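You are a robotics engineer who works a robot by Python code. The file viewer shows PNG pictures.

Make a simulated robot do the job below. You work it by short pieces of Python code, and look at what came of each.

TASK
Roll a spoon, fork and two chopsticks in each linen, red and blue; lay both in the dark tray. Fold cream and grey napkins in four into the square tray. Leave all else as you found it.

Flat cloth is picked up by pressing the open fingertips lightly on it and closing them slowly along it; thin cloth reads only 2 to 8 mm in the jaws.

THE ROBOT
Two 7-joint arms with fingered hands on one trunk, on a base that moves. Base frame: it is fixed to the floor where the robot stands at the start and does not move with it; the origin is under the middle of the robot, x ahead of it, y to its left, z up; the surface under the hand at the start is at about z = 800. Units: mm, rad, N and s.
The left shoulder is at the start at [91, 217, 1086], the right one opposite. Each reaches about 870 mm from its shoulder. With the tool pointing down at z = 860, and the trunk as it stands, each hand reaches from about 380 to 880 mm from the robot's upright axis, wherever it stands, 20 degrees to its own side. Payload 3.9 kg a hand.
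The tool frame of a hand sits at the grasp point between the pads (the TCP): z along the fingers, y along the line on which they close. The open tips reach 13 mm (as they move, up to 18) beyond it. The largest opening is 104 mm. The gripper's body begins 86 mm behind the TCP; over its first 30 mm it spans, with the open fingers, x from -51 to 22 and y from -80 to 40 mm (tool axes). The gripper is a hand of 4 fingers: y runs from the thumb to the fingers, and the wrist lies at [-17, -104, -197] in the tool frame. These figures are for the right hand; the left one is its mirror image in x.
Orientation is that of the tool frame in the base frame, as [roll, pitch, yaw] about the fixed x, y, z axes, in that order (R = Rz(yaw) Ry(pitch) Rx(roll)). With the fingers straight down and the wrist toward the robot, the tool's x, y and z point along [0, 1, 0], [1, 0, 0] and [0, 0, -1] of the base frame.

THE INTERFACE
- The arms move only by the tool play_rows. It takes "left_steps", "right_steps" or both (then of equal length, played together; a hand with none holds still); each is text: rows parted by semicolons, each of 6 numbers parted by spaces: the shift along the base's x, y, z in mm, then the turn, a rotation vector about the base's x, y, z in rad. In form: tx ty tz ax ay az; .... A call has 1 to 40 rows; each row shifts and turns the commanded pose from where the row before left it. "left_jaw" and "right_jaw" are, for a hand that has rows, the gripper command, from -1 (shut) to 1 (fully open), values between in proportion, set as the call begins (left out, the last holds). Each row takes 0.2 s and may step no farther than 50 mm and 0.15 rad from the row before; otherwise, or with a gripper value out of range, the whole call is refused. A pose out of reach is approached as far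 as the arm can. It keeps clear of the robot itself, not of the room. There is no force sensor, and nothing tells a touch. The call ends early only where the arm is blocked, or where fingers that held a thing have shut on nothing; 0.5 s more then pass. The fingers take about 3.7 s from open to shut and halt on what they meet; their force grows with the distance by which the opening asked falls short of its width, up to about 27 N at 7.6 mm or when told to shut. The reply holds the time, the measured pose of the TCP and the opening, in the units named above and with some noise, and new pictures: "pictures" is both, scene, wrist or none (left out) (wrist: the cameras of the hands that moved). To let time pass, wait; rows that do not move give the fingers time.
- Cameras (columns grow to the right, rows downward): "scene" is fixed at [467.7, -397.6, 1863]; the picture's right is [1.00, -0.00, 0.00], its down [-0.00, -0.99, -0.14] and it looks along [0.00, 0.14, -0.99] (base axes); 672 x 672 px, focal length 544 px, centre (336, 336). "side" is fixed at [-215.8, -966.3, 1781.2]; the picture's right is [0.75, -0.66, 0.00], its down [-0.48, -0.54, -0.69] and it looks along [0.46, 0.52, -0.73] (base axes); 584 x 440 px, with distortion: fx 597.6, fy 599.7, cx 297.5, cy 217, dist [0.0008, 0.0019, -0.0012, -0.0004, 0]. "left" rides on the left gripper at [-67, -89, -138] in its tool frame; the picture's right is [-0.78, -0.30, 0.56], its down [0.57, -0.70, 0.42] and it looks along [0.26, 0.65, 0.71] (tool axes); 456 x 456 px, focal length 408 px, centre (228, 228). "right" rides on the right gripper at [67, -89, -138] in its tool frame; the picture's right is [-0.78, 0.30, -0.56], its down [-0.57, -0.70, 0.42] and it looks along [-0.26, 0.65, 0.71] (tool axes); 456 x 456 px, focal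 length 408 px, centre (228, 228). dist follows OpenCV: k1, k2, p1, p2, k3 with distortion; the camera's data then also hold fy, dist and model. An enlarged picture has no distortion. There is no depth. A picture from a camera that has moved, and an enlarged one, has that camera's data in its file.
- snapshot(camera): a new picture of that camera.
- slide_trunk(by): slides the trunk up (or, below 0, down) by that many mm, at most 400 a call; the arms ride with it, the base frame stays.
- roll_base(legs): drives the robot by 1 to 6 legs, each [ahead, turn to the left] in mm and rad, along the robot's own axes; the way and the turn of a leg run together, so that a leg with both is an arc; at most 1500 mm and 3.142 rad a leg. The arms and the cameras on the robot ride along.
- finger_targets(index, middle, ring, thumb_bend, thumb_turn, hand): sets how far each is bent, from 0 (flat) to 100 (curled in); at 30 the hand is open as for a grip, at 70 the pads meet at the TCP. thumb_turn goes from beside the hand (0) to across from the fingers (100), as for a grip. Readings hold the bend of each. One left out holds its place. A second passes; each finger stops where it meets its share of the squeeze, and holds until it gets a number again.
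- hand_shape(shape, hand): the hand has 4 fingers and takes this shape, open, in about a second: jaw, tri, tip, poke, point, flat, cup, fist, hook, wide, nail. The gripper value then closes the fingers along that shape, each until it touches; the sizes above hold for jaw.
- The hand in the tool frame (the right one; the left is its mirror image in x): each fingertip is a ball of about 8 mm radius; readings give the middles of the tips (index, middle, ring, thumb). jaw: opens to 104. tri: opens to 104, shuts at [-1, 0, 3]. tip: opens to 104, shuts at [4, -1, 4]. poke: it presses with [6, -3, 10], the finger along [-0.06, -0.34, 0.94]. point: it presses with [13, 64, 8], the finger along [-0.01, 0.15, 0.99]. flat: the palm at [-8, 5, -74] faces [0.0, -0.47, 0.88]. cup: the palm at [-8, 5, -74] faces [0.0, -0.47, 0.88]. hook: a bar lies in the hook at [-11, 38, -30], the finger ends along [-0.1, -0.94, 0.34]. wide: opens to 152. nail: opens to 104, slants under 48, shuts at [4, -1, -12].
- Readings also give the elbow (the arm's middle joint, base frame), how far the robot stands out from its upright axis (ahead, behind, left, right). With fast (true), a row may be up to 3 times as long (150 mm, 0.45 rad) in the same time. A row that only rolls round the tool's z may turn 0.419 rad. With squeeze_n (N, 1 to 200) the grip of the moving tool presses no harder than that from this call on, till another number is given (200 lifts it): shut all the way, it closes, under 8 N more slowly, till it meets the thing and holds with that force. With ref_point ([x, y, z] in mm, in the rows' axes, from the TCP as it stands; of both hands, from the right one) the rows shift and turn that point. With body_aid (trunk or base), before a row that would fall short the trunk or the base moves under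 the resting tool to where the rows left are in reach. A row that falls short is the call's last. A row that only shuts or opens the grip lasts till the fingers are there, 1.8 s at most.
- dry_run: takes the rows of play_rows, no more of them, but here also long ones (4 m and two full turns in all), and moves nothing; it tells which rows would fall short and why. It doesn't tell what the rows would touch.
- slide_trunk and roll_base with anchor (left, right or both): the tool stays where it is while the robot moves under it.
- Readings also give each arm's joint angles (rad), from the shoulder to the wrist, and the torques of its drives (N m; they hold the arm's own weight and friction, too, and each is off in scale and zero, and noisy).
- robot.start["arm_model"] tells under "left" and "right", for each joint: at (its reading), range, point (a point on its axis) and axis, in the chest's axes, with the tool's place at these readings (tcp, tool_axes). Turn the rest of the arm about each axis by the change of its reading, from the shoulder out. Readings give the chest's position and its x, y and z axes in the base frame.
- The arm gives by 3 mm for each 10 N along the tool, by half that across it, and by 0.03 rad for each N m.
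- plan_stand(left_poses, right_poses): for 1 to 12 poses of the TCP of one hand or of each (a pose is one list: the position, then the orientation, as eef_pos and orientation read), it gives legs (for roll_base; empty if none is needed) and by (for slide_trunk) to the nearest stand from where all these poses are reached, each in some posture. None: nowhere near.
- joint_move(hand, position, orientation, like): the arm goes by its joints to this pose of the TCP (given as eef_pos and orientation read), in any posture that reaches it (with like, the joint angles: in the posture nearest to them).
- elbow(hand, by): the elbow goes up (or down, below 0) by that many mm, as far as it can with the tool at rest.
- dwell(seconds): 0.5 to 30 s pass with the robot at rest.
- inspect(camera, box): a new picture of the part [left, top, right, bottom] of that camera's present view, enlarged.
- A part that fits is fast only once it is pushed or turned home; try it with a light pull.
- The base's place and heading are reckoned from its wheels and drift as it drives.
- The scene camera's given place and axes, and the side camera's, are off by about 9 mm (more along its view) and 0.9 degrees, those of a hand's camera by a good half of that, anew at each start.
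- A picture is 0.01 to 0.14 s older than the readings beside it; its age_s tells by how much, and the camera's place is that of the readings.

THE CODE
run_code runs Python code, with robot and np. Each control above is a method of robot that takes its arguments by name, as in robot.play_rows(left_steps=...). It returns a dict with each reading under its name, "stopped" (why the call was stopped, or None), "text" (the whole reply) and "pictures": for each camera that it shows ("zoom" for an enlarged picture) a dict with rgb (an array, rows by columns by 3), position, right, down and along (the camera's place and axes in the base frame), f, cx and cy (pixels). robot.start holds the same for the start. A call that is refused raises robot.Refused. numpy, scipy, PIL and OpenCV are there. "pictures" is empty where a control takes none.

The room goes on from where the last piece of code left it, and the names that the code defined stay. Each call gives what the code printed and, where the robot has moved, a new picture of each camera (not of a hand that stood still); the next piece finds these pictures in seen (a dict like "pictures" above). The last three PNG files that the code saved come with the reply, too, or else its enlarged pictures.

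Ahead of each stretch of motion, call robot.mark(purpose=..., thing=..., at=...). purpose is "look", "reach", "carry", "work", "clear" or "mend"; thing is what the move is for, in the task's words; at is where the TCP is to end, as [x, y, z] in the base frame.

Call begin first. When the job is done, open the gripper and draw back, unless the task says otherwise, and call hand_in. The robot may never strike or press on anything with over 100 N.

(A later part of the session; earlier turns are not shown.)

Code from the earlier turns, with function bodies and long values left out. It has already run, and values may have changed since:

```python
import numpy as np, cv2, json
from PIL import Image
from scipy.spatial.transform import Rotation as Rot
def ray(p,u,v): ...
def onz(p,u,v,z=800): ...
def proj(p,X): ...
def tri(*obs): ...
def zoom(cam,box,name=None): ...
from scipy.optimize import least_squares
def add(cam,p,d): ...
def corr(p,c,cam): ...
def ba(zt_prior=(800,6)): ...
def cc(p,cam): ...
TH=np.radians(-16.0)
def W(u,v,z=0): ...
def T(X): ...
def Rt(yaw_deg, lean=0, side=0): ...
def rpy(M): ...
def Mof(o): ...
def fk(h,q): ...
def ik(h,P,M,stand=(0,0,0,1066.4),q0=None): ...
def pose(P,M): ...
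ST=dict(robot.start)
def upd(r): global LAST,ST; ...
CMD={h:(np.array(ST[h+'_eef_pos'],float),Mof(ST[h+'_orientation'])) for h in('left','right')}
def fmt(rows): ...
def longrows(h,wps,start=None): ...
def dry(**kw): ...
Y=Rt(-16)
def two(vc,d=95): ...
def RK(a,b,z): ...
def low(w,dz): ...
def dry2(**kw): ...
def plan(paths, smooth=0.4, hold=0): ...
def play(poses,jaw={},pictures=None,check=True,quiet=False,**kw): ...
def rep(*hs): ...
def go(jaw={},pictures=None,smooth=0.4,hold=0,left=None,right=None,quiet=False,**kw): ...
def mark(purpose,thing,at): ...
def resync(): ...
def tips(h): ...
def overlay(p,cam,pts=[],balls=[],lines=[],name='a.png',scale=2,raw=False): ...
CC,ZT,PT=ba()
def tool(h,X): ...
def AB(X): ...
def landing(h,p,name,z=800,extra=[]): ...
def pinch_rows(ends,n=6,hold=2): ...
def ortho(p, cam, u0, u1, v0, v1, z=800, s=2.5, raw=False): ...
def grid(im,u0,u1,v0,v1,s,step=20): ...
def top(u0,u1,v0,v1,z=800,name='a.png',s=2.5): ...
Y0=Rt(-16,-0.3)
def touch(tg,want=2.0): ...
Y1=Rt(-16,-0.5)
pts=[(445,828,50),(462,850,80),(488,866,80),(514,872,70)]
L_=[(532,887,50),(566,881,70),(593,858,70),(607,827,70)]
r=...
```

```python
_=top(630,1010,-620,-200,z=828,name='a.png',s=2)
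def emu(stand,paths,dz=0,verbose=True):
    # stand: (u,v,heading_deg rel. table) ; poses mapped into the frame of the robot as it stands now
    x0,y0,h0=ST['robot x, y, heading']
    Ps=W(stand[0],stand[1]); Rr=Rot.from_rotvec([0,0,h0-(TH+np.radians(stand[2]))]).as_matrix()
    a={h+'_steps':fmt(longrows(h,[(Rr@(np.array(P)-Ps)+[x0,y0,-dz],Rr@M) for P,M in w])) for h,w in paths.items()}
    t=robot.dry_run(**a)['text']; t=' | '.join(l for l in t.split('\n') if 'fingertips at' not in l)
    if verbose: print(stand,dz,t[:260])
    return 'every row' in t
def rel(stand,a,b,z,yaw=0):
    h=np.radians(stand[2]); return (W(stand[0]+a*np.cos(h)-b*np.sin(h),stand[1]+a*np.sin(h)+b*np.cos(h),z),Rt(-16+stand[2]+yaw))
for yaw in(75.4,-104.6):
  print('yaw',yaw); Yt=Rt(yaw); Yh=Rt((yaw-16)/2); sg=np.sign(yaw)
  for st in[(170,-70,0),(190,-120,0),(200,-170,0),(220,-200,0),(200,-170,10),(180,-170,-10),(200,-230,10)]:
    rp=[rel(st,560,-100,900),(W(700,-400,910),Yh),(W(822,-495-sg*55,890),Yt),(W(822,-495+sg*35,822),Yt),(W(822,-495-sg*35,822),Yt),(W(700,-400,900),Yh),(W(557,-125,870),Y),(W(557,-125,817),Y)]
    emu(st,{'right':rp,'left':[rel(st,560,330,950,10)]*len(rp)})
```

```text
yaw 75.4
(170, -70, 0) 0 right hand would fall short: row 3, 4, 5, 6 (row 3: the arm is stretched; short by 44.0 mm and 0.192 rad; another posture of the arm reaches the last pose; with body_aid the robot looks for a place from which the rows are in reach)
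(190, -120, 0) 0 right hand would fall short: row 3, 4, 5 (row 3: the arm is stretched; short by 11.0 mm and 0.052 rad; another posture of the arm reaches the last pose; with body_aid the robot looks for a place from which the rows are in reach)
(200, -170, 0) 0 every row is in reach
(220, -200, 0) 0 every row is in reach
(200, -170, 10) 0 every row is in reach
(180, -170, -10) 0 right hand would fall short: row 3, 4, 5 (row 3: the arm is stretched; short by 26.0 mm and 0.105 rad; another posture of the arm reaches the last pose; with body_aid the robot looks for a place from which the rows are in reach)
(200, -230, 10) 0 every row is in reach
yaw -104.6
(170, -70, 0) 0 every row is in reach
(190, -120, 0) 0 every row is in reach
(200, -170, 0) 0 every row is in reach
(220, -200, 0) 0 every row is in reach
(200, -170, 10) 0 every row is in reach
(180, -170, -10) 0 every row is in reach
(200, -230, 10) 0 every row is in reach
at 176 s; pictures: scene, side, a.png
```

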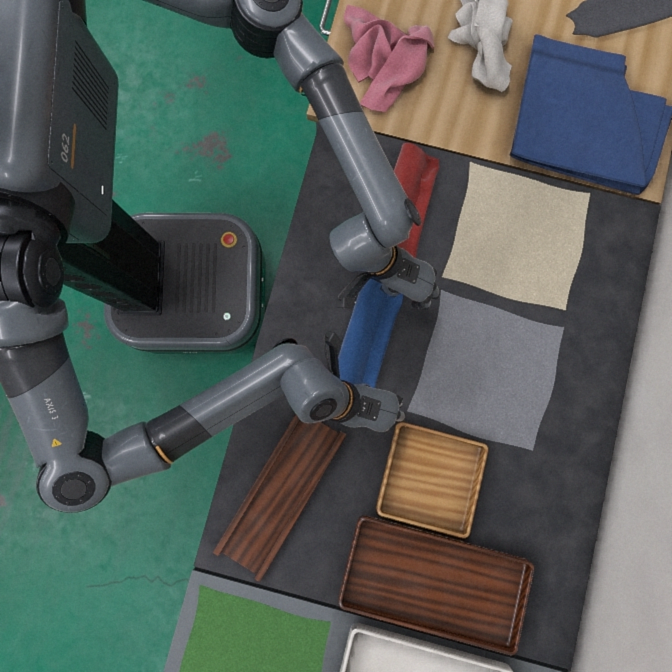

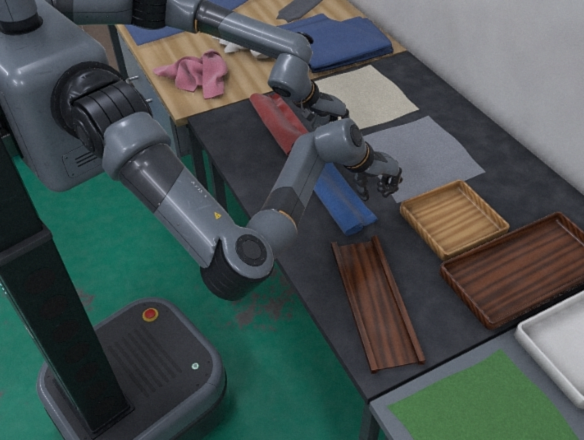

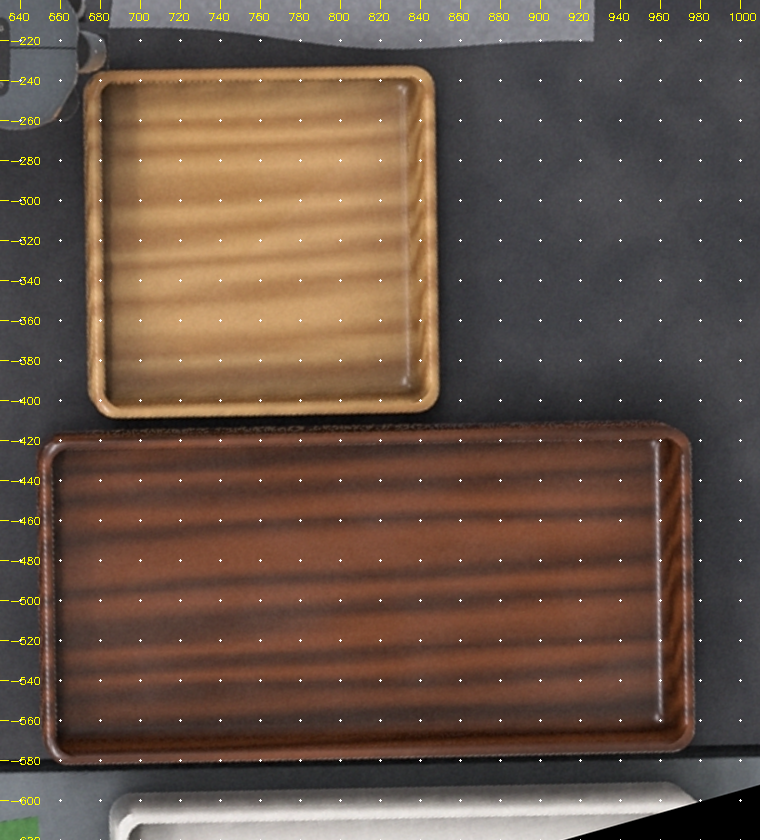

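```python
Yt=Rt(-104.9);Yh=Rt(-60)
YRr=Rt(74);YLl=Rt(-106)
def t_dark(st,dz=0):
    rp=[rel(st,560,-100,900),(W(700,-400,910),Yh),(W(803,-450,890),Yt),(W(803,-535,822),Yt),(W(803,-460,822),Yt),(W(700,-400,900),Yh),(W(557,-125,870),Y),(W(557,-125,817),Y)]
    return emu(st,{'right':rp,'left':[rel(st,560,330,950,10)]*len(rp)},dz,False)
def t_fold1(st,vc,dz=0,v=False):
    s=[(812,880),(812,810),(812,945),(790,900),(690,830)]
    return emu(st,{'right':[rel(st,560,-150,900)]+[(W(u,vc-100,z),Y) for u,z in s],'left':[rel(st,560,150,900)]+[(W(u,vc+100,z),Y) for u,z in s]},dz,v)
for st in[(200,0,0),(200,0,-15),(220,-30,0),(220,-30,-10),(200,-50,0),(180,-40,-5),(240,-40,0),(240,0,0),(240,-40,10)]:
    print(st,'dark',t_dark(st),'cream',t_fold1(st,187),'grey',t_fold1(st,-92))
```

```text
(200, 0, 0) dark True cream True grey True
(200, 0, -15) dark True cream True grey True
(220, -30, 0) dark True cream True grey True
(220, -30, -10) dark True cream True grey True
(200, -50, 0) dark True cream True grey True
(180, -40, -5) dark True cream True grey True
(240, -40, 0) dark False cream True grey True
(240, 0, 0) dark False cream True grey True
(240, -40, 10) dark False cream True grey True
at 176 s; pictures: scene, side
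```

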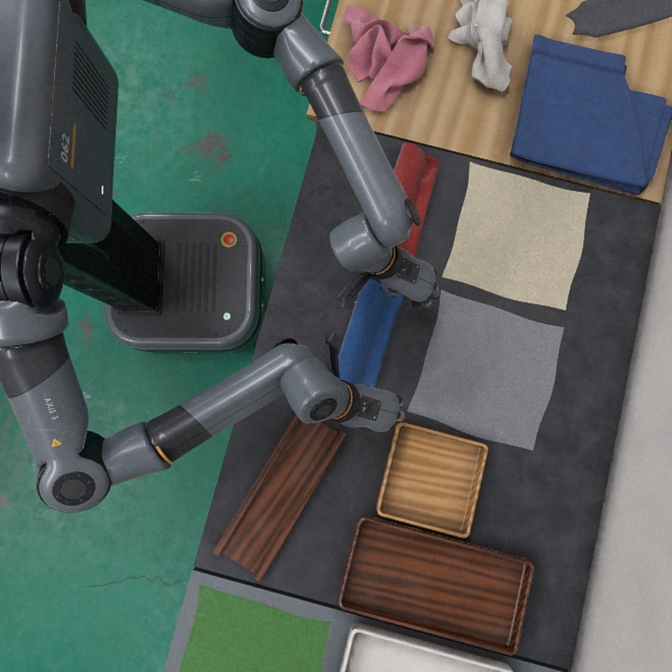

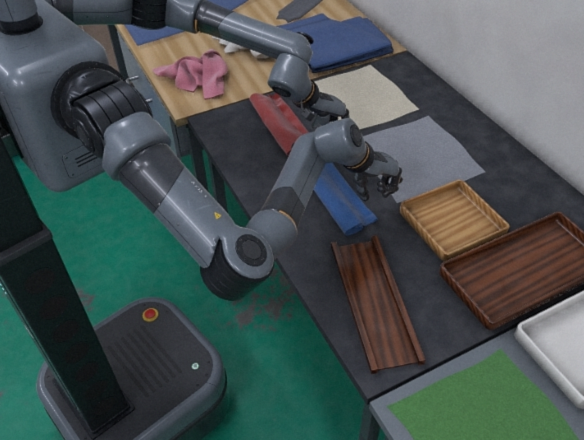

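```python
def t_fold2(st,uc,vc,far='right',d=47,dz=0,v=True,sg=1):
    a=d if far=='right' else -d
    s=[(uc,vc,870),(uc,vc,811),(uc,vc,950),(761,-320.5-sg*60,945),(761,-320.5+sg*50,840),(761,-320.5+sg*50,900)]
    return emu(st,{'right':[rel(st,560,-200,900),(W(uc+a,vc-120,900),Rt(40))]+[(W(u+a,v,z),YRr) for u,v,z in s],'left':[rel(st,560,200,900),(W(uc-a,vc+120,900),Rt(-70))]+[(W(u-a,v,z),YLl) for u,v,z in s]},dz,v)
for st in[(200,-50,0),(220,-30,-10),(200,-50,-15),(210,-80,-10),(210,-80,-20)]:
    for far in('right','left'):
        print(far,end=' ');t_fold2(st,680,-60,far)
```

```text
right (200, -50, 0) 0 left hand would fall short: row 6, 7, 8 (row 6: the arm would meet the robot's body; short by 177.0 mm and 0.0 rad; another posture of the arm reaches the last pose; with body_aid the robot looks for a place from which the rows are in reach)
left (200, -50, 0) 0 left hand would fall short: row 6, 7, 8 (row 6: the arm would meet the robot's body; short by 165.0 mm and 0.0 rad; another posture of the arm reaches the last pose; with body_aid the robot looks for a place from which the rows are in reach)
right (220, -30, -10) 0 left hand would fall short: row 6, 7 (row 6: the arm would meet the robot's body; short by 165.0 mm and 0.0 rad; another posture of the arm reaches the last pose; with body_aid the robot looks for a place from which the rows are in reach)
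left (220, -30, -10) 0 left hand would fall short: row 2, 3, 4, 5, 6, 7, 8 (row 2: joint 7 at its end (1 is at the shoulder); short by 9.0 mm and 0.105 rad; another posture of the arm reaches the last pose; with body_aid the robot looks for a place from which the rows are in reach)
right (200, -50, -15) 0 left hand would fall short: row 3, 6 (row 3: joint 3, 7 at its end (1 is at the shoulder); short by 109.0 mm and 0.576 rad; another posture of the arm reaches the last pose; with body_aid the robot looks for a place from which the rows are in reach)
left (200, -50, -15) 0 left hand would fall short: row 2, 3, 4, 5, 6, 7, 8 (row 2: joint 7 at its end (1 is at the shoulder); short by 18.0 mm and 0.14 rad; another posture of the arm reaches the last pose; with body_aid the robot looks for a place from which the rows are in reach)
right (210, -80, -10) 0 left hand would fall short: row 2, 3, 4, 6 (row 2: joint 3, 7 at its end (1 is at the shoulder); short by 11.0 mm and 0.052 rad; another posture of the arm reaches the last pose; with body_aid the robot looks for a place from which the rows are in reach)
left (210, -80, -10) 0 left hand would fall short: row 2, 3, 4, 5, 6, 7, 8 (row 2: joint 7 at its end (1 is at the shoulder); short by 23.0 mm and 0.227 rad; another posture of the arm reaches the last pose; with body_aid the robot looks for a place from which the rows are in reach)
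right (210, -80, -20) 0 left hand would fall short: row 3, 4, 5, 6, 7, 8 (row 3: joint 2, 5 at its end (1 is at the shoulder); short by 24.0 mm and 0.122 rad; another posture of the arm reaches the last pose; with body_aid the robot looks for a place from which the rows are in reach)
left (210, -80, -20) 0 left hand would fall short: row 2, 3, 4, 5, 6, 7, 8 (row 2: joint 7 at its end (1 is at the shoulder); short by 44.0 mm and 0.175 rad; another posture of the arm reaches the last pose; with body_aid the robot looks for a place from which the rows are in reach)
at 176 s; pictures: scene, side
```

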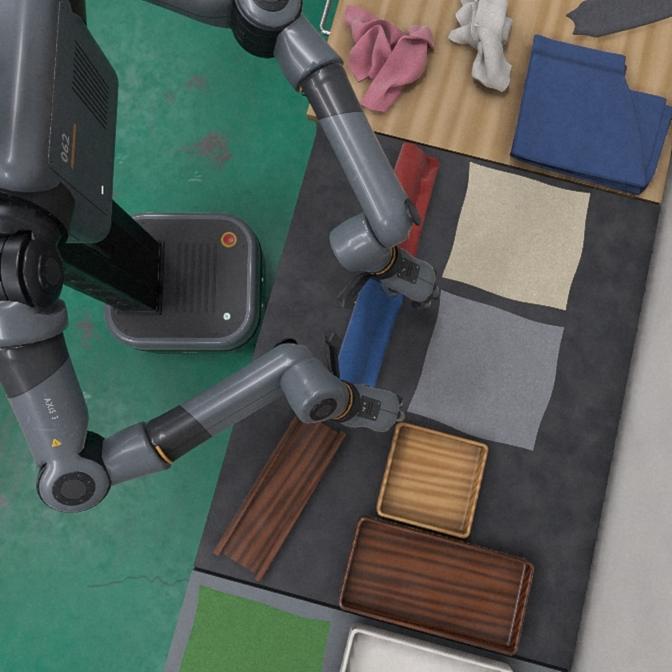

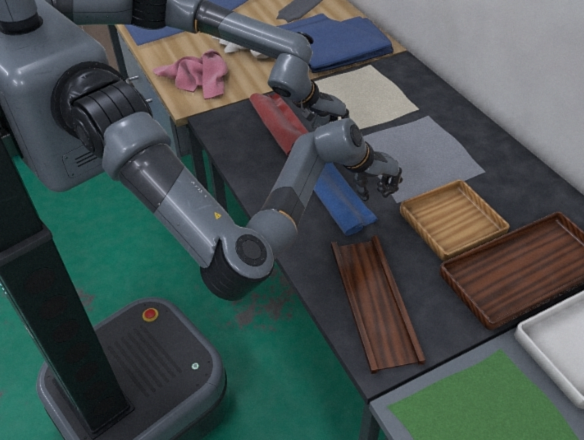

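```python
def t_fold2(st,uc,vc,far='right',d=47,dz=0,v=True,sg=1):
    a=d if far=='right' else -d
    s=[(uc,vc,870),(uc,vc,811),(uc,vc,950),(761,-320.5-sg*60,945),(761,-320.5+sg*50,840),(761,-320.5+sg*50,900)]
    return emu(st,{'right':[rel(st,560,-200,900),(W(uc+a,vc-120,900),Rt(30))]+[(W(u+a,v,z),YRr) for u,v,z in s],'left':[rel(st,560,200,900),(W(uc-a,vc+60,900),Rt(-80))]+[(W(u-a,v,z),YLl) for u,v,z in s]},dz,v)
for st in[(200,-100,-15),(200,-100,-25),(190,-140,-10),(190,-140,-20),(200,-170,-10),(200,-170,0),(200,-50,-30)]:
    print(st,'dark',t_dark(st),'cream',t_fold1(st,187),'grey',t_fold1(st,-92))
    for far in('right','left'):
        print('   ',far,end=' ');t_fold2(st,615,-115,far)
```

```text
(200, -100, -15) dark True cream False grey True
    right (200, -100, -15) 0 every row is in reach
    left (200, -100, -15) 0 left hand would fall short: row 2, 3, 4 (row 2: joint 7 at its end (1 is at the shoulder); short by 15.0 mm and 0.105 rad; another posture of the arm reaches the last pose; with body_aid the robot looks for a place from which the rows are in reach)
(200, -100, -25) dark True cream False grey True
    right (200, -100, -25) 0 left hand would fall short: row 5, 6 (row 5: joint 3 at its end (1 is at the shoulder); short by 70.0 mm and 0.0 rad; another posture of the arm reaches the last pose; with body_aid the robot looks for a place from which the rows are in reach) | right hand wou
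    left (200, -100, -25) 0 left hand would fall short: row 2, 3, 4, 5, 6 (row 2: joint 7 at its end (1 is at the shoulder); short by 19.0 mm and 0.087 rad; another posture of the arm reaches the last pose; with body_aid the robot looks for a place from which the rows are in reach)
(190, -140, -10) dark True cream False grey True
    right (190, -140, -10) 0 every row is in reach
    left (190, -140, -10) 0 left hand would fall short: row 2, 3, 4, 5, 6, 7, 8 (row 2: joint 7 at its end (1 is at the shoulder); short by 32.0 mm and 0.262 rad; another posture of the arm reaches the last pose; with body_aid the robot looks for a place from which the rows are in reach)
(190, -140, -20) dark True cream False grey True
    right (190, -140, -20) 0 left hand would fall short: row 2, 3, 4, 5, 6 (row 2: joint 7 at its end (1 is at the shoulder); short by 16.0 mm and 0.052 rad; another posture of the arm reaches the last pose; with body_aid the robot looks for a place from which the rows are in reach) | rig
    left (190, -140, -20) 0 left hand would fall short: row 2, 3, 4, 5, 6, 7, 8 (row 2: joint 7 at its end (1 is at the shoulder); short by 38.0 mm and 0.209 rad; another posture of the arm reaches the last pose; with body_aid the robot looks for a place from which the rows are in reach)
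(200, -170, -10) dark True cream False grey True
    right (200, -170, -10) 0 left hand would fall short: row 2, 3, 4, 5 (row 2: joint 3, 7 at its end (1 is at the shoulder); short by 21.0 mm and 0.087 rad; another posture of the arm reaches the last pose; with body_aid the robot looks for a place from which the rows are in reach)
    left (200, -170, -10) 0 left hand would fall short: row 2, 3, 4, 5, 6, 7, 8 (row 2: joint 7 at its end (1 is at the shoulder); short by 40.0 mm and 0.297 rad; another posture of the arm reaches the last pose; with body_aid the robot looks for a place from which the rows are in reach)
(200, -170, 0) dark True cream False grey True
    right (200, -170, 0) 0 left hand would fall short: row 6 (row 6: the arm would meet the robot's body; short by 62.0 mm and 0.0 rad; another posture of the arm reaches the last pose; with body_aid the robot looks for a place from which the rows are in reach)
    left (200, -170, 0) 0 left hand would fall short: row 6, 7 (row 6: the arm would meet the robot's body; short by 32.0 mm and 0.0 rad; another posture of the arm reaches the last pose; with body_aid the robot looks for a place from which the rows are in reach)
(200, -50, -30) dark False cream False grey True
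    right (200, -50, -30) 0 left hand would fall short: row 5, 6, 7, 8 (row 5: joint 3, 7 at its end (1 is at the shoulder); short by 36.0 mm and 0.017 rad; another posture of the arm reaches the last pose; with body_aid the robot looks for a place from which the rows are in reach) | rig
    left (200, -50, -30) 0 left hand would fall short: row 3, 4, 5, 6 (row 3: joint 3, 7 at its end (1 is at the shoulder); short by 49.0 mm and 0.332 rad; another posture of the arm reaches the last pose; with body_aid the robot looks for a place from which the rows are in reach)
at 176 s; pictures: scene, side
```

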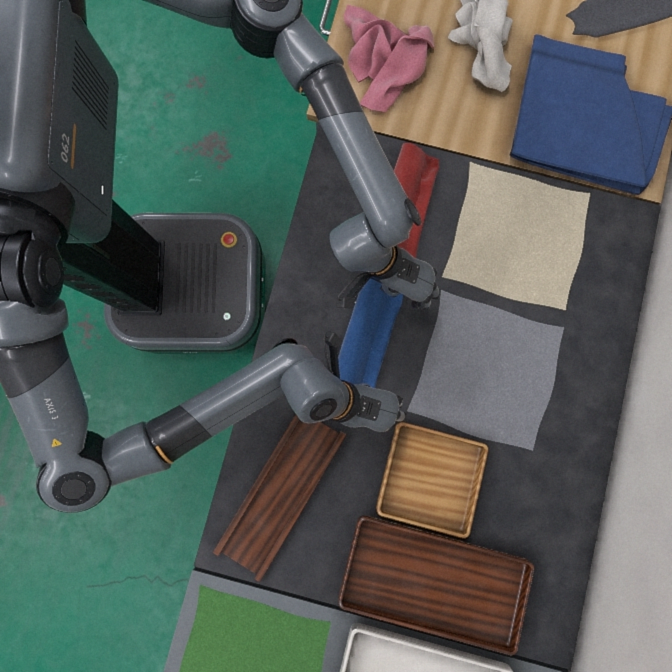

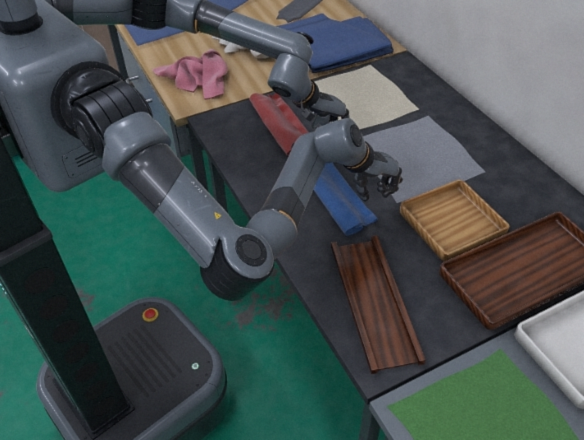

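```python
for st in[(200,-100,0),(200,-100,5),(200,-100,10)]:
    print(st,'dark',t_dark(st),'cream',t_fold1(st,187),'grey',t_fold1(st,-92))
mark('reach','red linen roll',W(559,176,850))
r=go(right=[(W(600,-120,878),Y,200),(W(562,160,872),Y,220),(W(559,176,850),Y,120)],
     left=[(W(610,100,900),Rt(-12),200),(W(560,395,955),Rt(-4),220),(W(555,410,960),Rt(-4),120)],jaw={'right':58,'left':44},pictures='wrist')
landing('right',r['pictures']['right'],'a.png',z=803)
_=top(420,700,-270,330,z=812,name='b.png',s=1.6)
```

```text
(200, -100, 0) dark True cream True grey True
(200, -100, 5) dark True cream True grey True
(200, -100, 10) dark True cream True grey True
t=178.7 left uvz [554.9 409.  960.4] err [-0.1 -1.   0.4] rot [-0.1 -0.  -0.1] w 42.4 bend [53.0, 53.0, 95.0, 55.0, 100.0]
    tips [[-8.9, 31.2, 3.8], [10.9, 30.0, 4.2], [30.1, -7.0, -53.9], [-0.2, -30.1, 2.8]] q [1.19, 1.27, -1.27, 1.53, -1.87, 0.83, -2.54] tau [16.64, 6.31, 10.17, 0.27, 0.46, -0.73, 0.05]
t=178.7 right uvz [557.7 174.8 850.4] err [-1.3 -1.2  0.4] rot [-0.1  0.1  0.2] w 56.8 bend [47.0, 48.0, 95.0, 48.0, 100.0]
    tips [[10.0, 37.5, 3.8], [-10.9, 37.0, 4.0], [-29.2, -6.8, -53.4], [-0.2, -37.5, 3.2]] q [0.67, 0.26, -0.99, 1.55, 0.07, -1.55, 1.39] tau [13.88, -0.65, 5.91, 5.88, -1.49, 0.17, 0.12]
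right tips uvz [[595.1827344330585, 184.92274205261836, 846.5202880678372], [594.7546584024839, 164.0207810156222, 846.3628850184899], [520.2194828196803, 174.46503989927385, 847.2601348231143]]
at 179 s; pictures: scene, right, left, side, a.png, b.png
```

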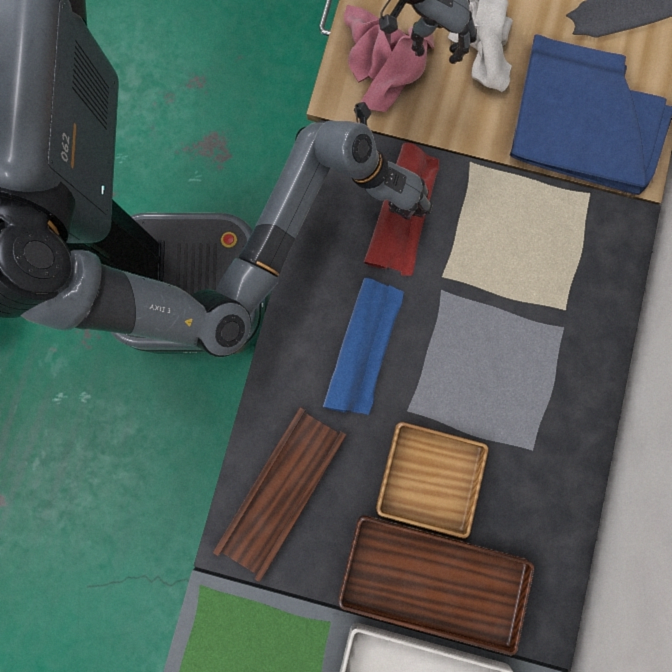

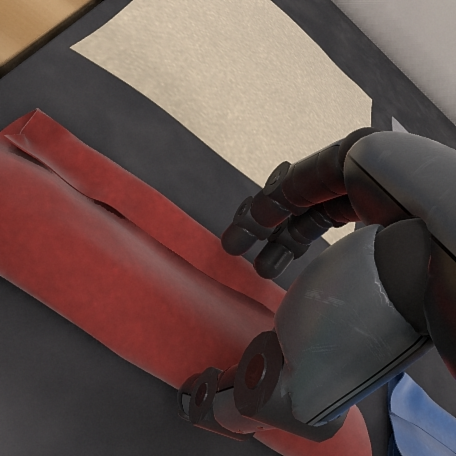

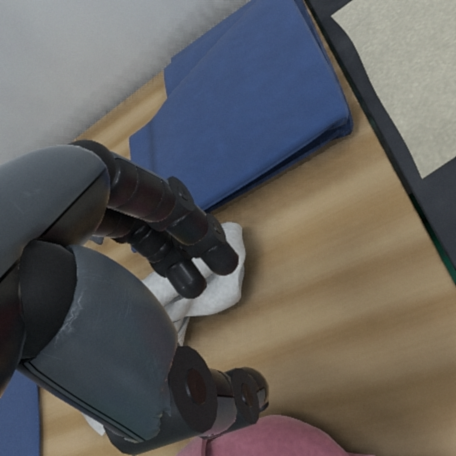

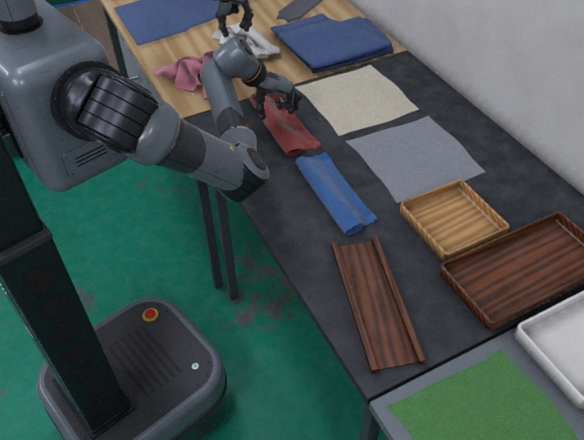

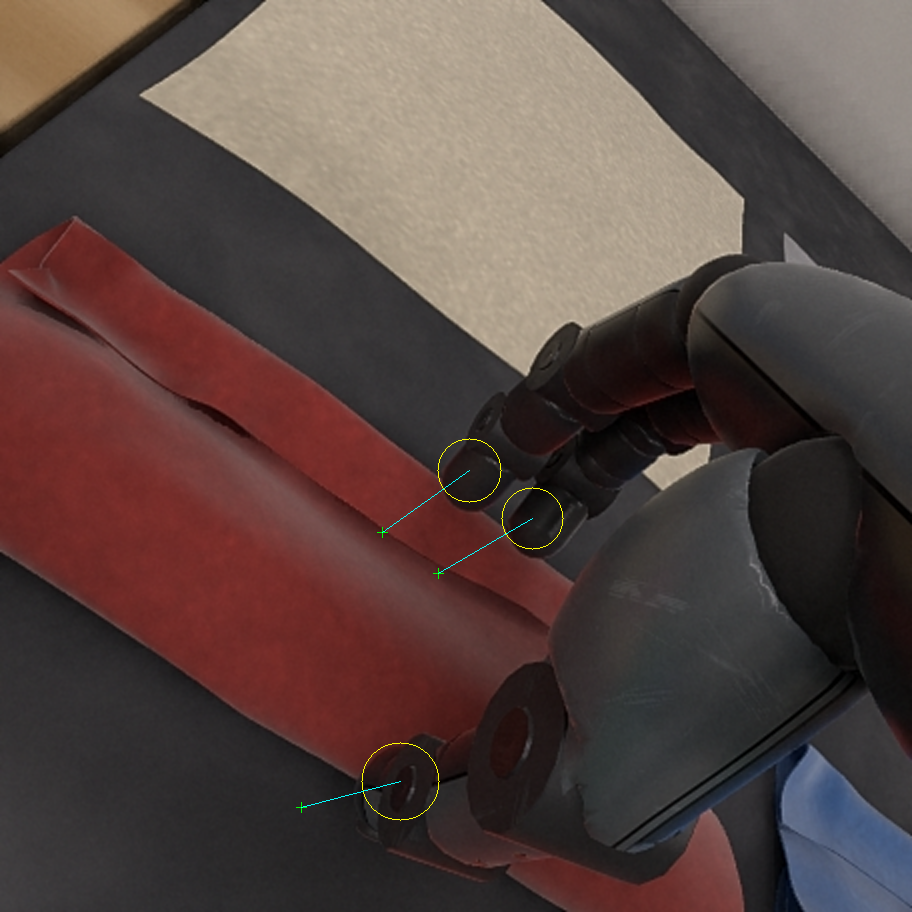

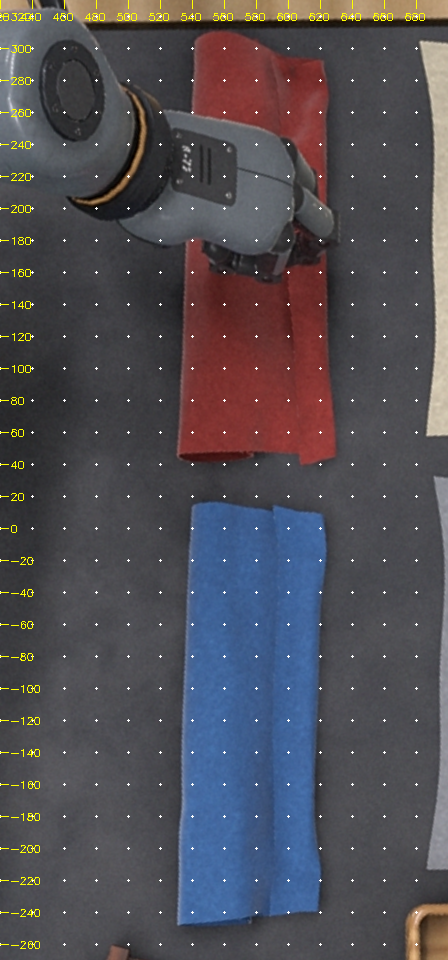

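```python
Yr=Rt(-18)
mark('reach','red linen roll',W(556.5,177,815.5))
r=go(right=[(W(557,177,828),Yr,80),(W(556.5,177,815),Yr,35)])
r=play({'right':[CMD['right']]*2},jaw={'right':0},squeeze_n=12,pictures='wrist',check=False)
b=r['pictures']['right']['rgb']
mark('carry','red linen roll',W(560,170,905))
r=go(right=[(W(558,177,835),Yr,45),(W(562,174,905),Yr,90)],pictures='wrist')
Image.fromarray(np.hstack([b,r['pictures']['right']['rgb']])).save('b.png')
z2=zoom('side',[220,50,350,165],'c.png')
_=top(460,680,-10,330,z=890,name='a.png',s=2)
```

```text
t=180.2 right uvz [554.9 176.1 815.1] err [-1.6 -0.9  0.1] rot [-0.1  0.1  0.1] w 56.8 bend [47.0, 48.0, 95.0, 48.0, 100.0]
    tips [[10.0, 37.5, 3.8], [-10.9, 37.0, 4.0], [-29.2, -6.8, -53.4], [-0.2, -37.5, 3.2]] q [0.64, 0.23, -1.03, 1.47, 0.02, -1.49, 1.45] tau [14.52, -1.81, 5.15, 5.44, -1.42, 0.13, 0.11]
t=182.9 right uvz [555.1 176.7 818.8] err [-1.4 -0.3  3.8] rot [-0.  -0.   0.2] w 14.0 bend [69.0, 67.0, 98.0, 61.0, 100.0]
    tips [[8.0, 9.9, 2.6], [-10.7, 11.0, 4.6], [-30.8, -7.6, -57.6], [-1.6, -19.3, 1.9]] q [0.65, 0.23, -1.02, 1.47, 0.03, -1.49, 1.45] tau [11.62, -1.32, 4.24, 4.52, -0.39, -0.16, 0.0]
t=185.3 right uvz [560.7 173.1 905.6] err [-1.3 -0.9  0.6] rot [-0.1  0.1  0.1] w 5.6 bend [70.0, 70.0, 100.0, 66.0, 100.0]
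    tips [[7.0, 7.3, 3.1], [-11.1, 5.6, 4.1], [-30.3, -3.2, -64.1], [0.0, -11.7, 3.0]] q [0.72, 0.26, -0.92, 1.63, 0.1, -1.69, 1.36] tau [15.23, -1.45, 6.03, 5.46, -1.4, 0.06, 0.09]
at 186 s; pictures: scene, right, side, b.png, c.png, a.png
```

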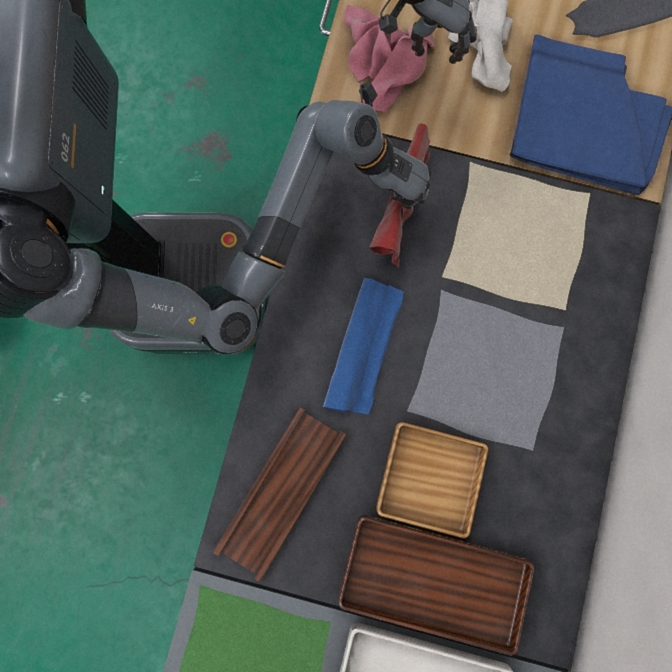

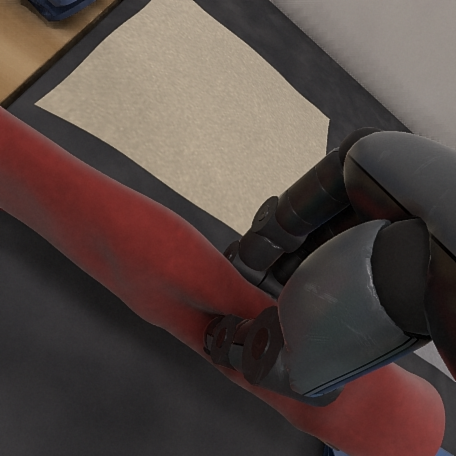

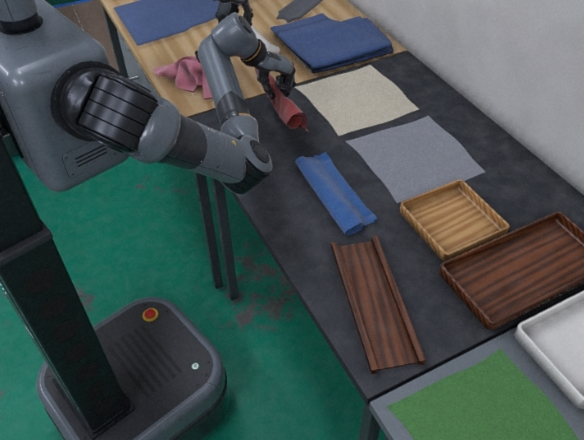

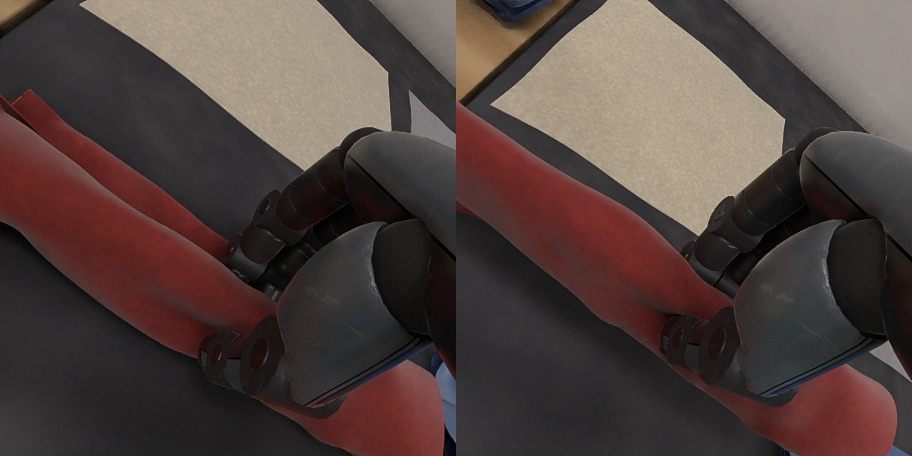

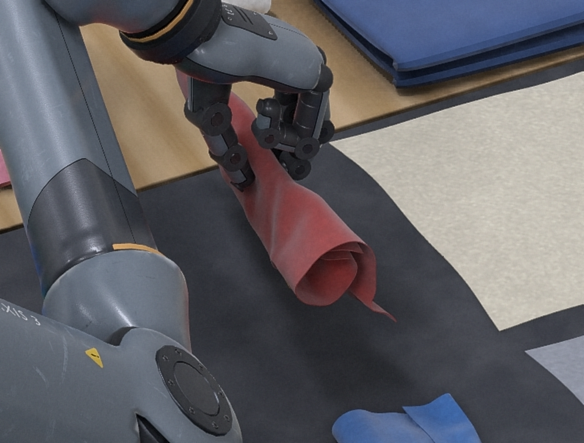

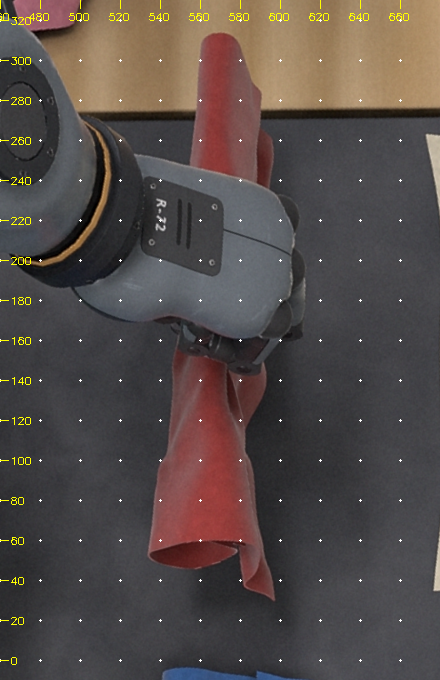

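```python
zs=cc(z2,'side'); p=zoom('scene',[350,200,430,280],'a.png'); 
o=W(597,30,890); cam=cc(p,'scene'); uv=proj(cam,o)
X,e=tri((cam,*uv),(zs,395,320)); print(T(X),e)
o=W(556,48,890); X,e=tri((cam,*proj(cam,o)),(zs,318,305)); print(T(X),e)
a=zoom('side',[268,100,318,140],'c.png')
print(ST['robot x, y, heading'],ST['stands out'])
def simulate(legs):
    x,y,h=ST['robot x, y, heading']; out=[]
    for a,t in legs:
        for k in range(20):
            x+=a/20*np.cos(h+t/40);y+=a/20*np.sin(h+t/40);h+=t/20; out.append((x,y,h))
    return out
goal=W(200,-100); hg=TH+np.radians(0)
def f(p):
    x,y,h=simulate([(p[0],p[1]),(p[2],p[3])])[-1]; return [x-goal[0],y-goal[1],(h-hg)*300,(p[0]-p[2])*.1]
s=least_squares(f,[110,-1,110,.7]); print(s.x.round(3),np.round(s.fun,2)); LEG=s.x
for x,y,h in simulate([LEG[:2],LEG[2:]])[3::4]:
    Rr=Rot.from_rotvec([0,0,h]).as_matrix()
    print(np.round(np.degrees(h)),T([x,y,0])[:2],'R',T(Rr@CMD['right'][0]+[x,y,0]),'L',T(Rr@CMD['left'][0]+[x,y,0]))
```

```text
[597.8  40.2 856.4] [0.7, 0.7]
[553.6  55.  873.2] [3.0, 3.0]
[1.6, 3.5, -0.002] [710.0, 240.0, 520.0, 320.0]
[120.2  -1.4 120.2   1.1] [-0. -0. -0.  0.]
-16.0 [24.3  7.1] R [612.5  21.  905. ] L [670.2 249.9 960. ]
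-32.0 [48.1  3.9] R [ 617.9 -142.3  905. ] L [735.6  62.3 960. ]
-47.0 [70.1 -5.6] R [ 578.9 -301.   905. ] L [ 747.7 -135.9  960. ]
-63.0 [ 88.7 -20.8] R [ 498.2 -443.1  905. ] L [ 705.5 -330.   960. ]
-79.0 [102.4 -40.4] R [ 382.1 -558.   905. ] L [ 612.2 -505.4  960. ]
-66.0 [115.7 -60.4] R [ 501.2 -504.8  905. ] L [ 714.4 -403.4  960. ]
-54.0 [132.9 -77.1] R [ 605.9 -427.   905. ] L [ 792.  -281.6  960. ]
-41.0 [153.4 -89.6] R [ 691.2 -328.2  905. ] L [ 841.1 -145.8  960. ]
-29.0 [176.1 -97.4] R [ 752.9 -213.3  905. ] L [859.6  -2.6 960. ]
-16.0 [ 200. -100.] R [788.2 -87.6 905. ] L [846.5 141.1 960. ]
at 191 s; pictures: a.png, c.png
```

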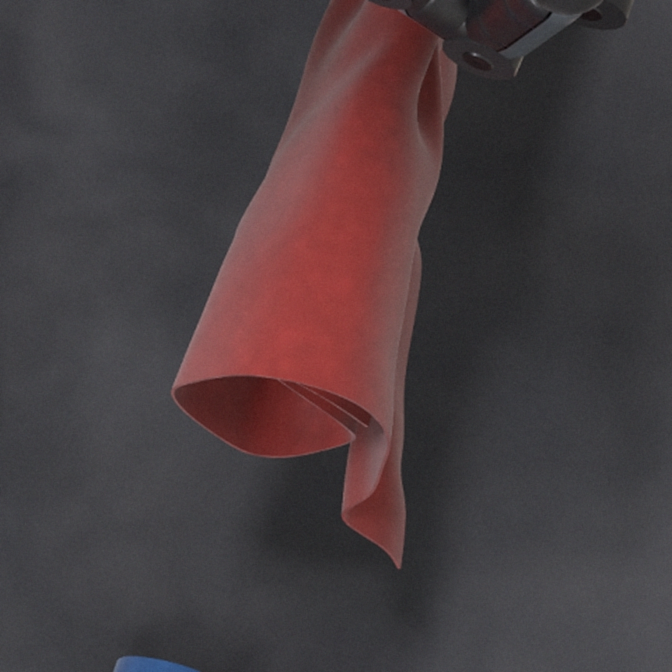

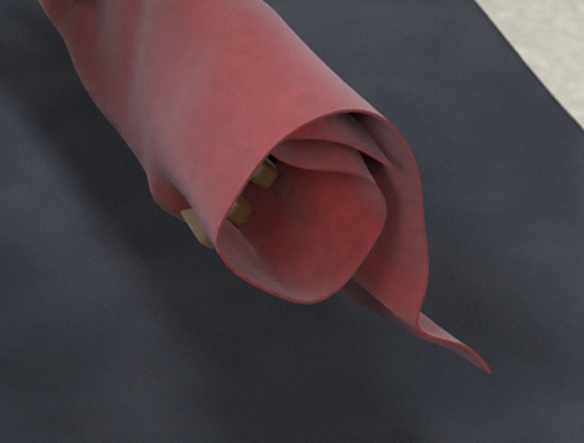

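```python
a=zoom('side',[268,100,318,140],'c.png')
b=zoom('right',[200,280,456,456],'b.png')
c=zoom('side',[250,65,320,135],'a.png')
```

```text
at 193 s; pictures: c.png, b.png, a.png
```

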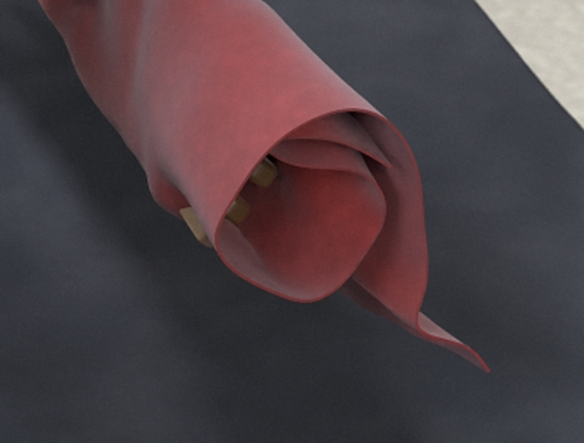

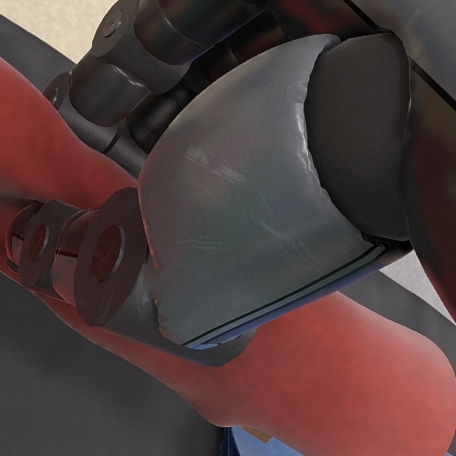

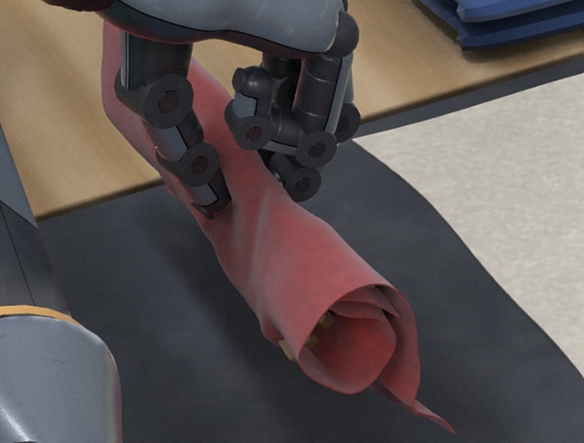

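```python
def f(p):
    x,y,h=simulate([(30,p[0]),(p[1],0),(30,p[2])])[-1]; return [x-goal[0],y-goal[1],(h-hg)*300]
s=least_squares(f,[-.8,170,.5]); legs=[[30,float(s.x[0])],[float(s.x[1]),0],[30,float(s.x[2])]]; print(legs)
Rb=Rot.from_rotvec([0,0,hg]).as_matrix()
mark('carry','red linen roll',Rb@CMD['right'][0]+goal)
r=upd(robot.roll_base(legs=legs)); print(r['text']); resync()
z2=zoom('side',[340,90,480,195],'c.png')
zq=zoom('scene',[440,270,600,430],'a.png')
```

```text
[[30, -0.8475842233928368], [168.96991669809518, 0], [30, 0.5703315430737401]]
clock: 217.4
left_eef_pos: [850.1, -116.8, 960.1]
left_orientation: [-3.142, 0.002, 1.206]
left_grip_width: 42.4
left_shape: tri
left_bend: [53.0, 53.0, 95.0, 55.0, 100.0]
left_fingertips: [[-8.9, 31.2, 3.8], [10.9, 30.0, 4.2], [30.1, -7.0, -53.9], [-0.2, -30.1, 2.8]]
left_joint angles: [1.189, 1.271, -1.269, 1.532, -1.869, 0.827, -2.545]
left_joint torques: [16.79, 6.43, 10.41, -0.47, 0.44, -0.77, 0.03]
left_elbow: [547.1, 194.1, 1236.0]
right_eef_pos: [726.8, -318.4, 905.2]
right_orientation: [-3.14, 0.002, 0.963]
right_grip_width: 5.2
right_shape: tri
right_bend: [71.0, 71.0, 100.0, 66.0, 100.0]
right_fingertips: [[6.7, 5.7, 3.2], [-10.1, 4.7, 3.5], [-30.3, -3.2, -64.1], [-0.1, -11.9, 2.3]]
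right_joint angles: [0.721, 0.255, -0.923, 1.63, 0.098, -1.686, 1.363]
right_joint torques: [15.08, -0.77, 6.03, 5.59, -1.39, 0.11, 0.08]
right_elbow: [364.9, -479.1, 1014.9]
trunk travel left (down, up): [-669.0, 271.0]
robot x, y, heading: [163.2, -159.8, -0.291]
stands out: [710.0, 240.0, 520.0, 320.0]
chest position: [162.4, -159.4, 1216.3]
chest axes: [[0.9571, -0.2899, -0.0003], [0.2899, 0.9571, -0.0005], [0.0005, 0.0004, 1.0]]
at 218 s; pictures: scene, right, left, side, c.png, a.png
```

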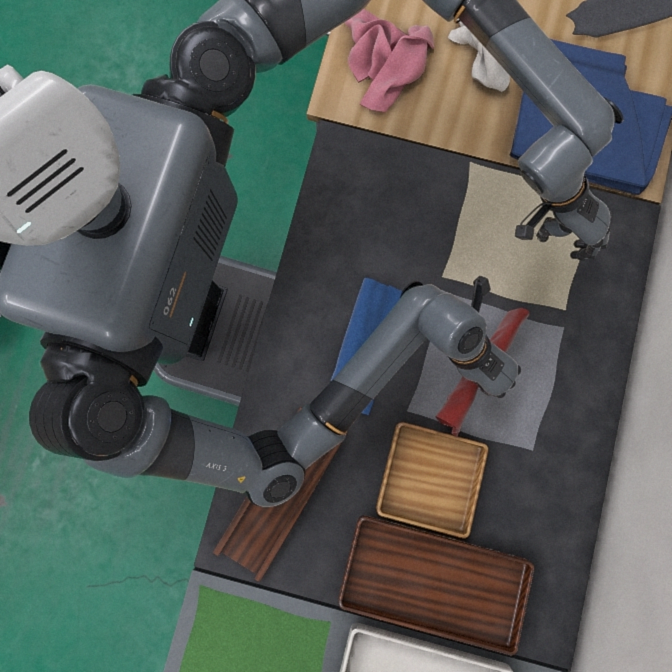

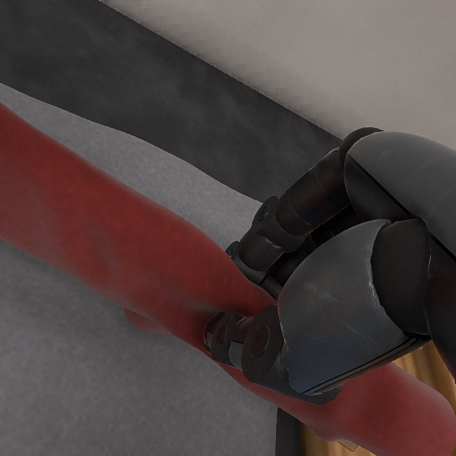

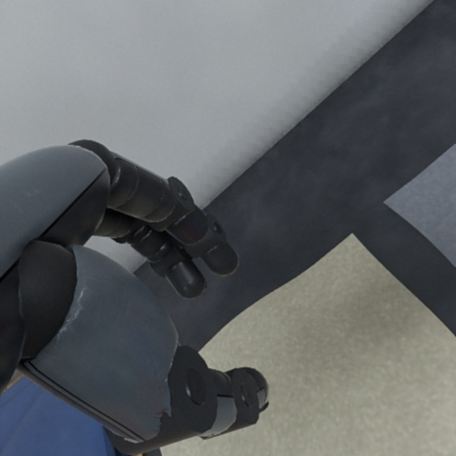

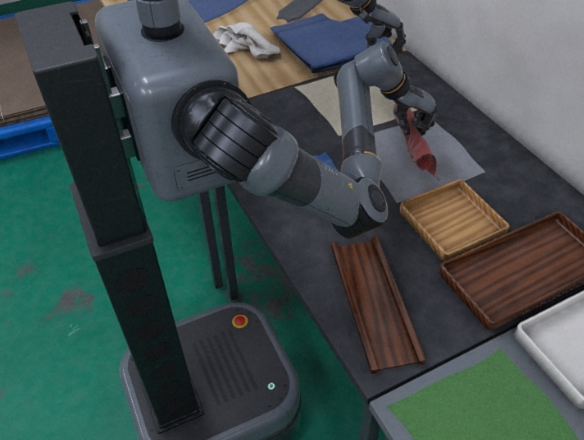

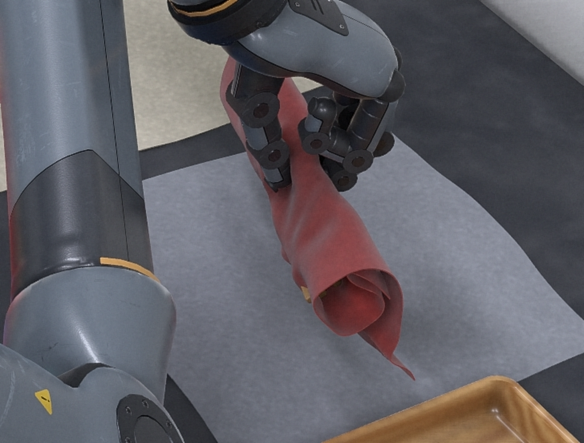

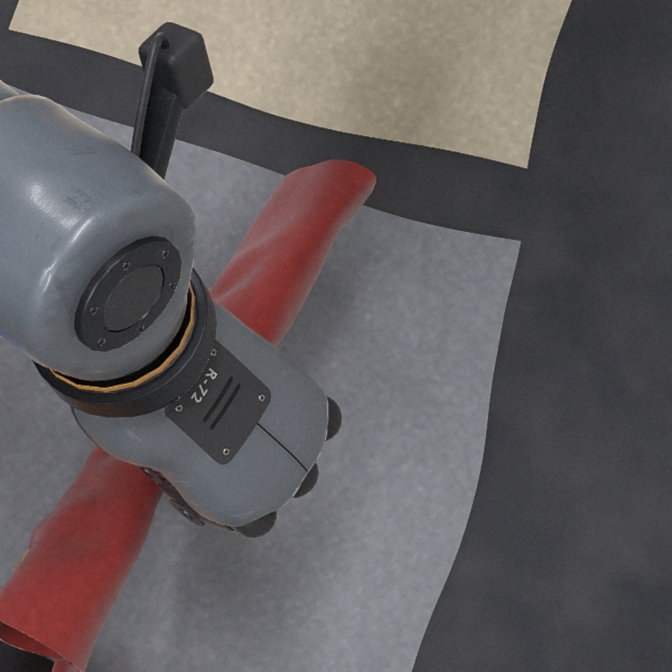

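```python
Ll=cc(seen['left'],'left')
d1=T(onz(Ll,353,234))-T(PT['T_cfr']); d2=T(onz(Ll,384,203))-T(PT['T_gfl']); print('told-true',d1,d2)
OFF=(d1+d2)/2; OFF[2]=0
def WT(u,v,z): return W(u+OFF[0],v+OFF[1],z)
Yt=Rt(-105.5,35)
mark('carry','red linen roll',WT(812,-470,880))
r=go(right=[(WT(800,-250,915),Rt(-70,15),150),(WT(812,-440,905),Rt(-102,33),150),(WT(812,-470,882),Yt,90)],pictures='wrist')
z2=zoom('side',[430,170,584,300],'c.png')
_=top(630,1010,-620,-200,z=870,name='a.png',s=2)
```

```text
told-true [ 3.2 -5.5  0. ] [ 3.5 -6.   0. ]
t=222.5 right uvz [ 815.2 -476.4  882.5] err [-0.2 -0.6  0.5] rot [0.2 0.2 0.1] w 4.8 bend [71.0, 71.0, 100.0, 66.0, 100.0]
    tips [[6.7, 5.7, 3.2], [-10.1, 4.7, 3.5], [-30.3, -3.2, -64.1], [-0.1, -11.9, 2.3]] q [0.67, 0.38, -0.72, 1.03, -0.39, -1.96, 1.93] tau [16.79, 4.46, 4.49, 4.56, -1.52, -0.43, 0.12]
at 223 s; pictures: scene, right, side, c.png, a.png
```

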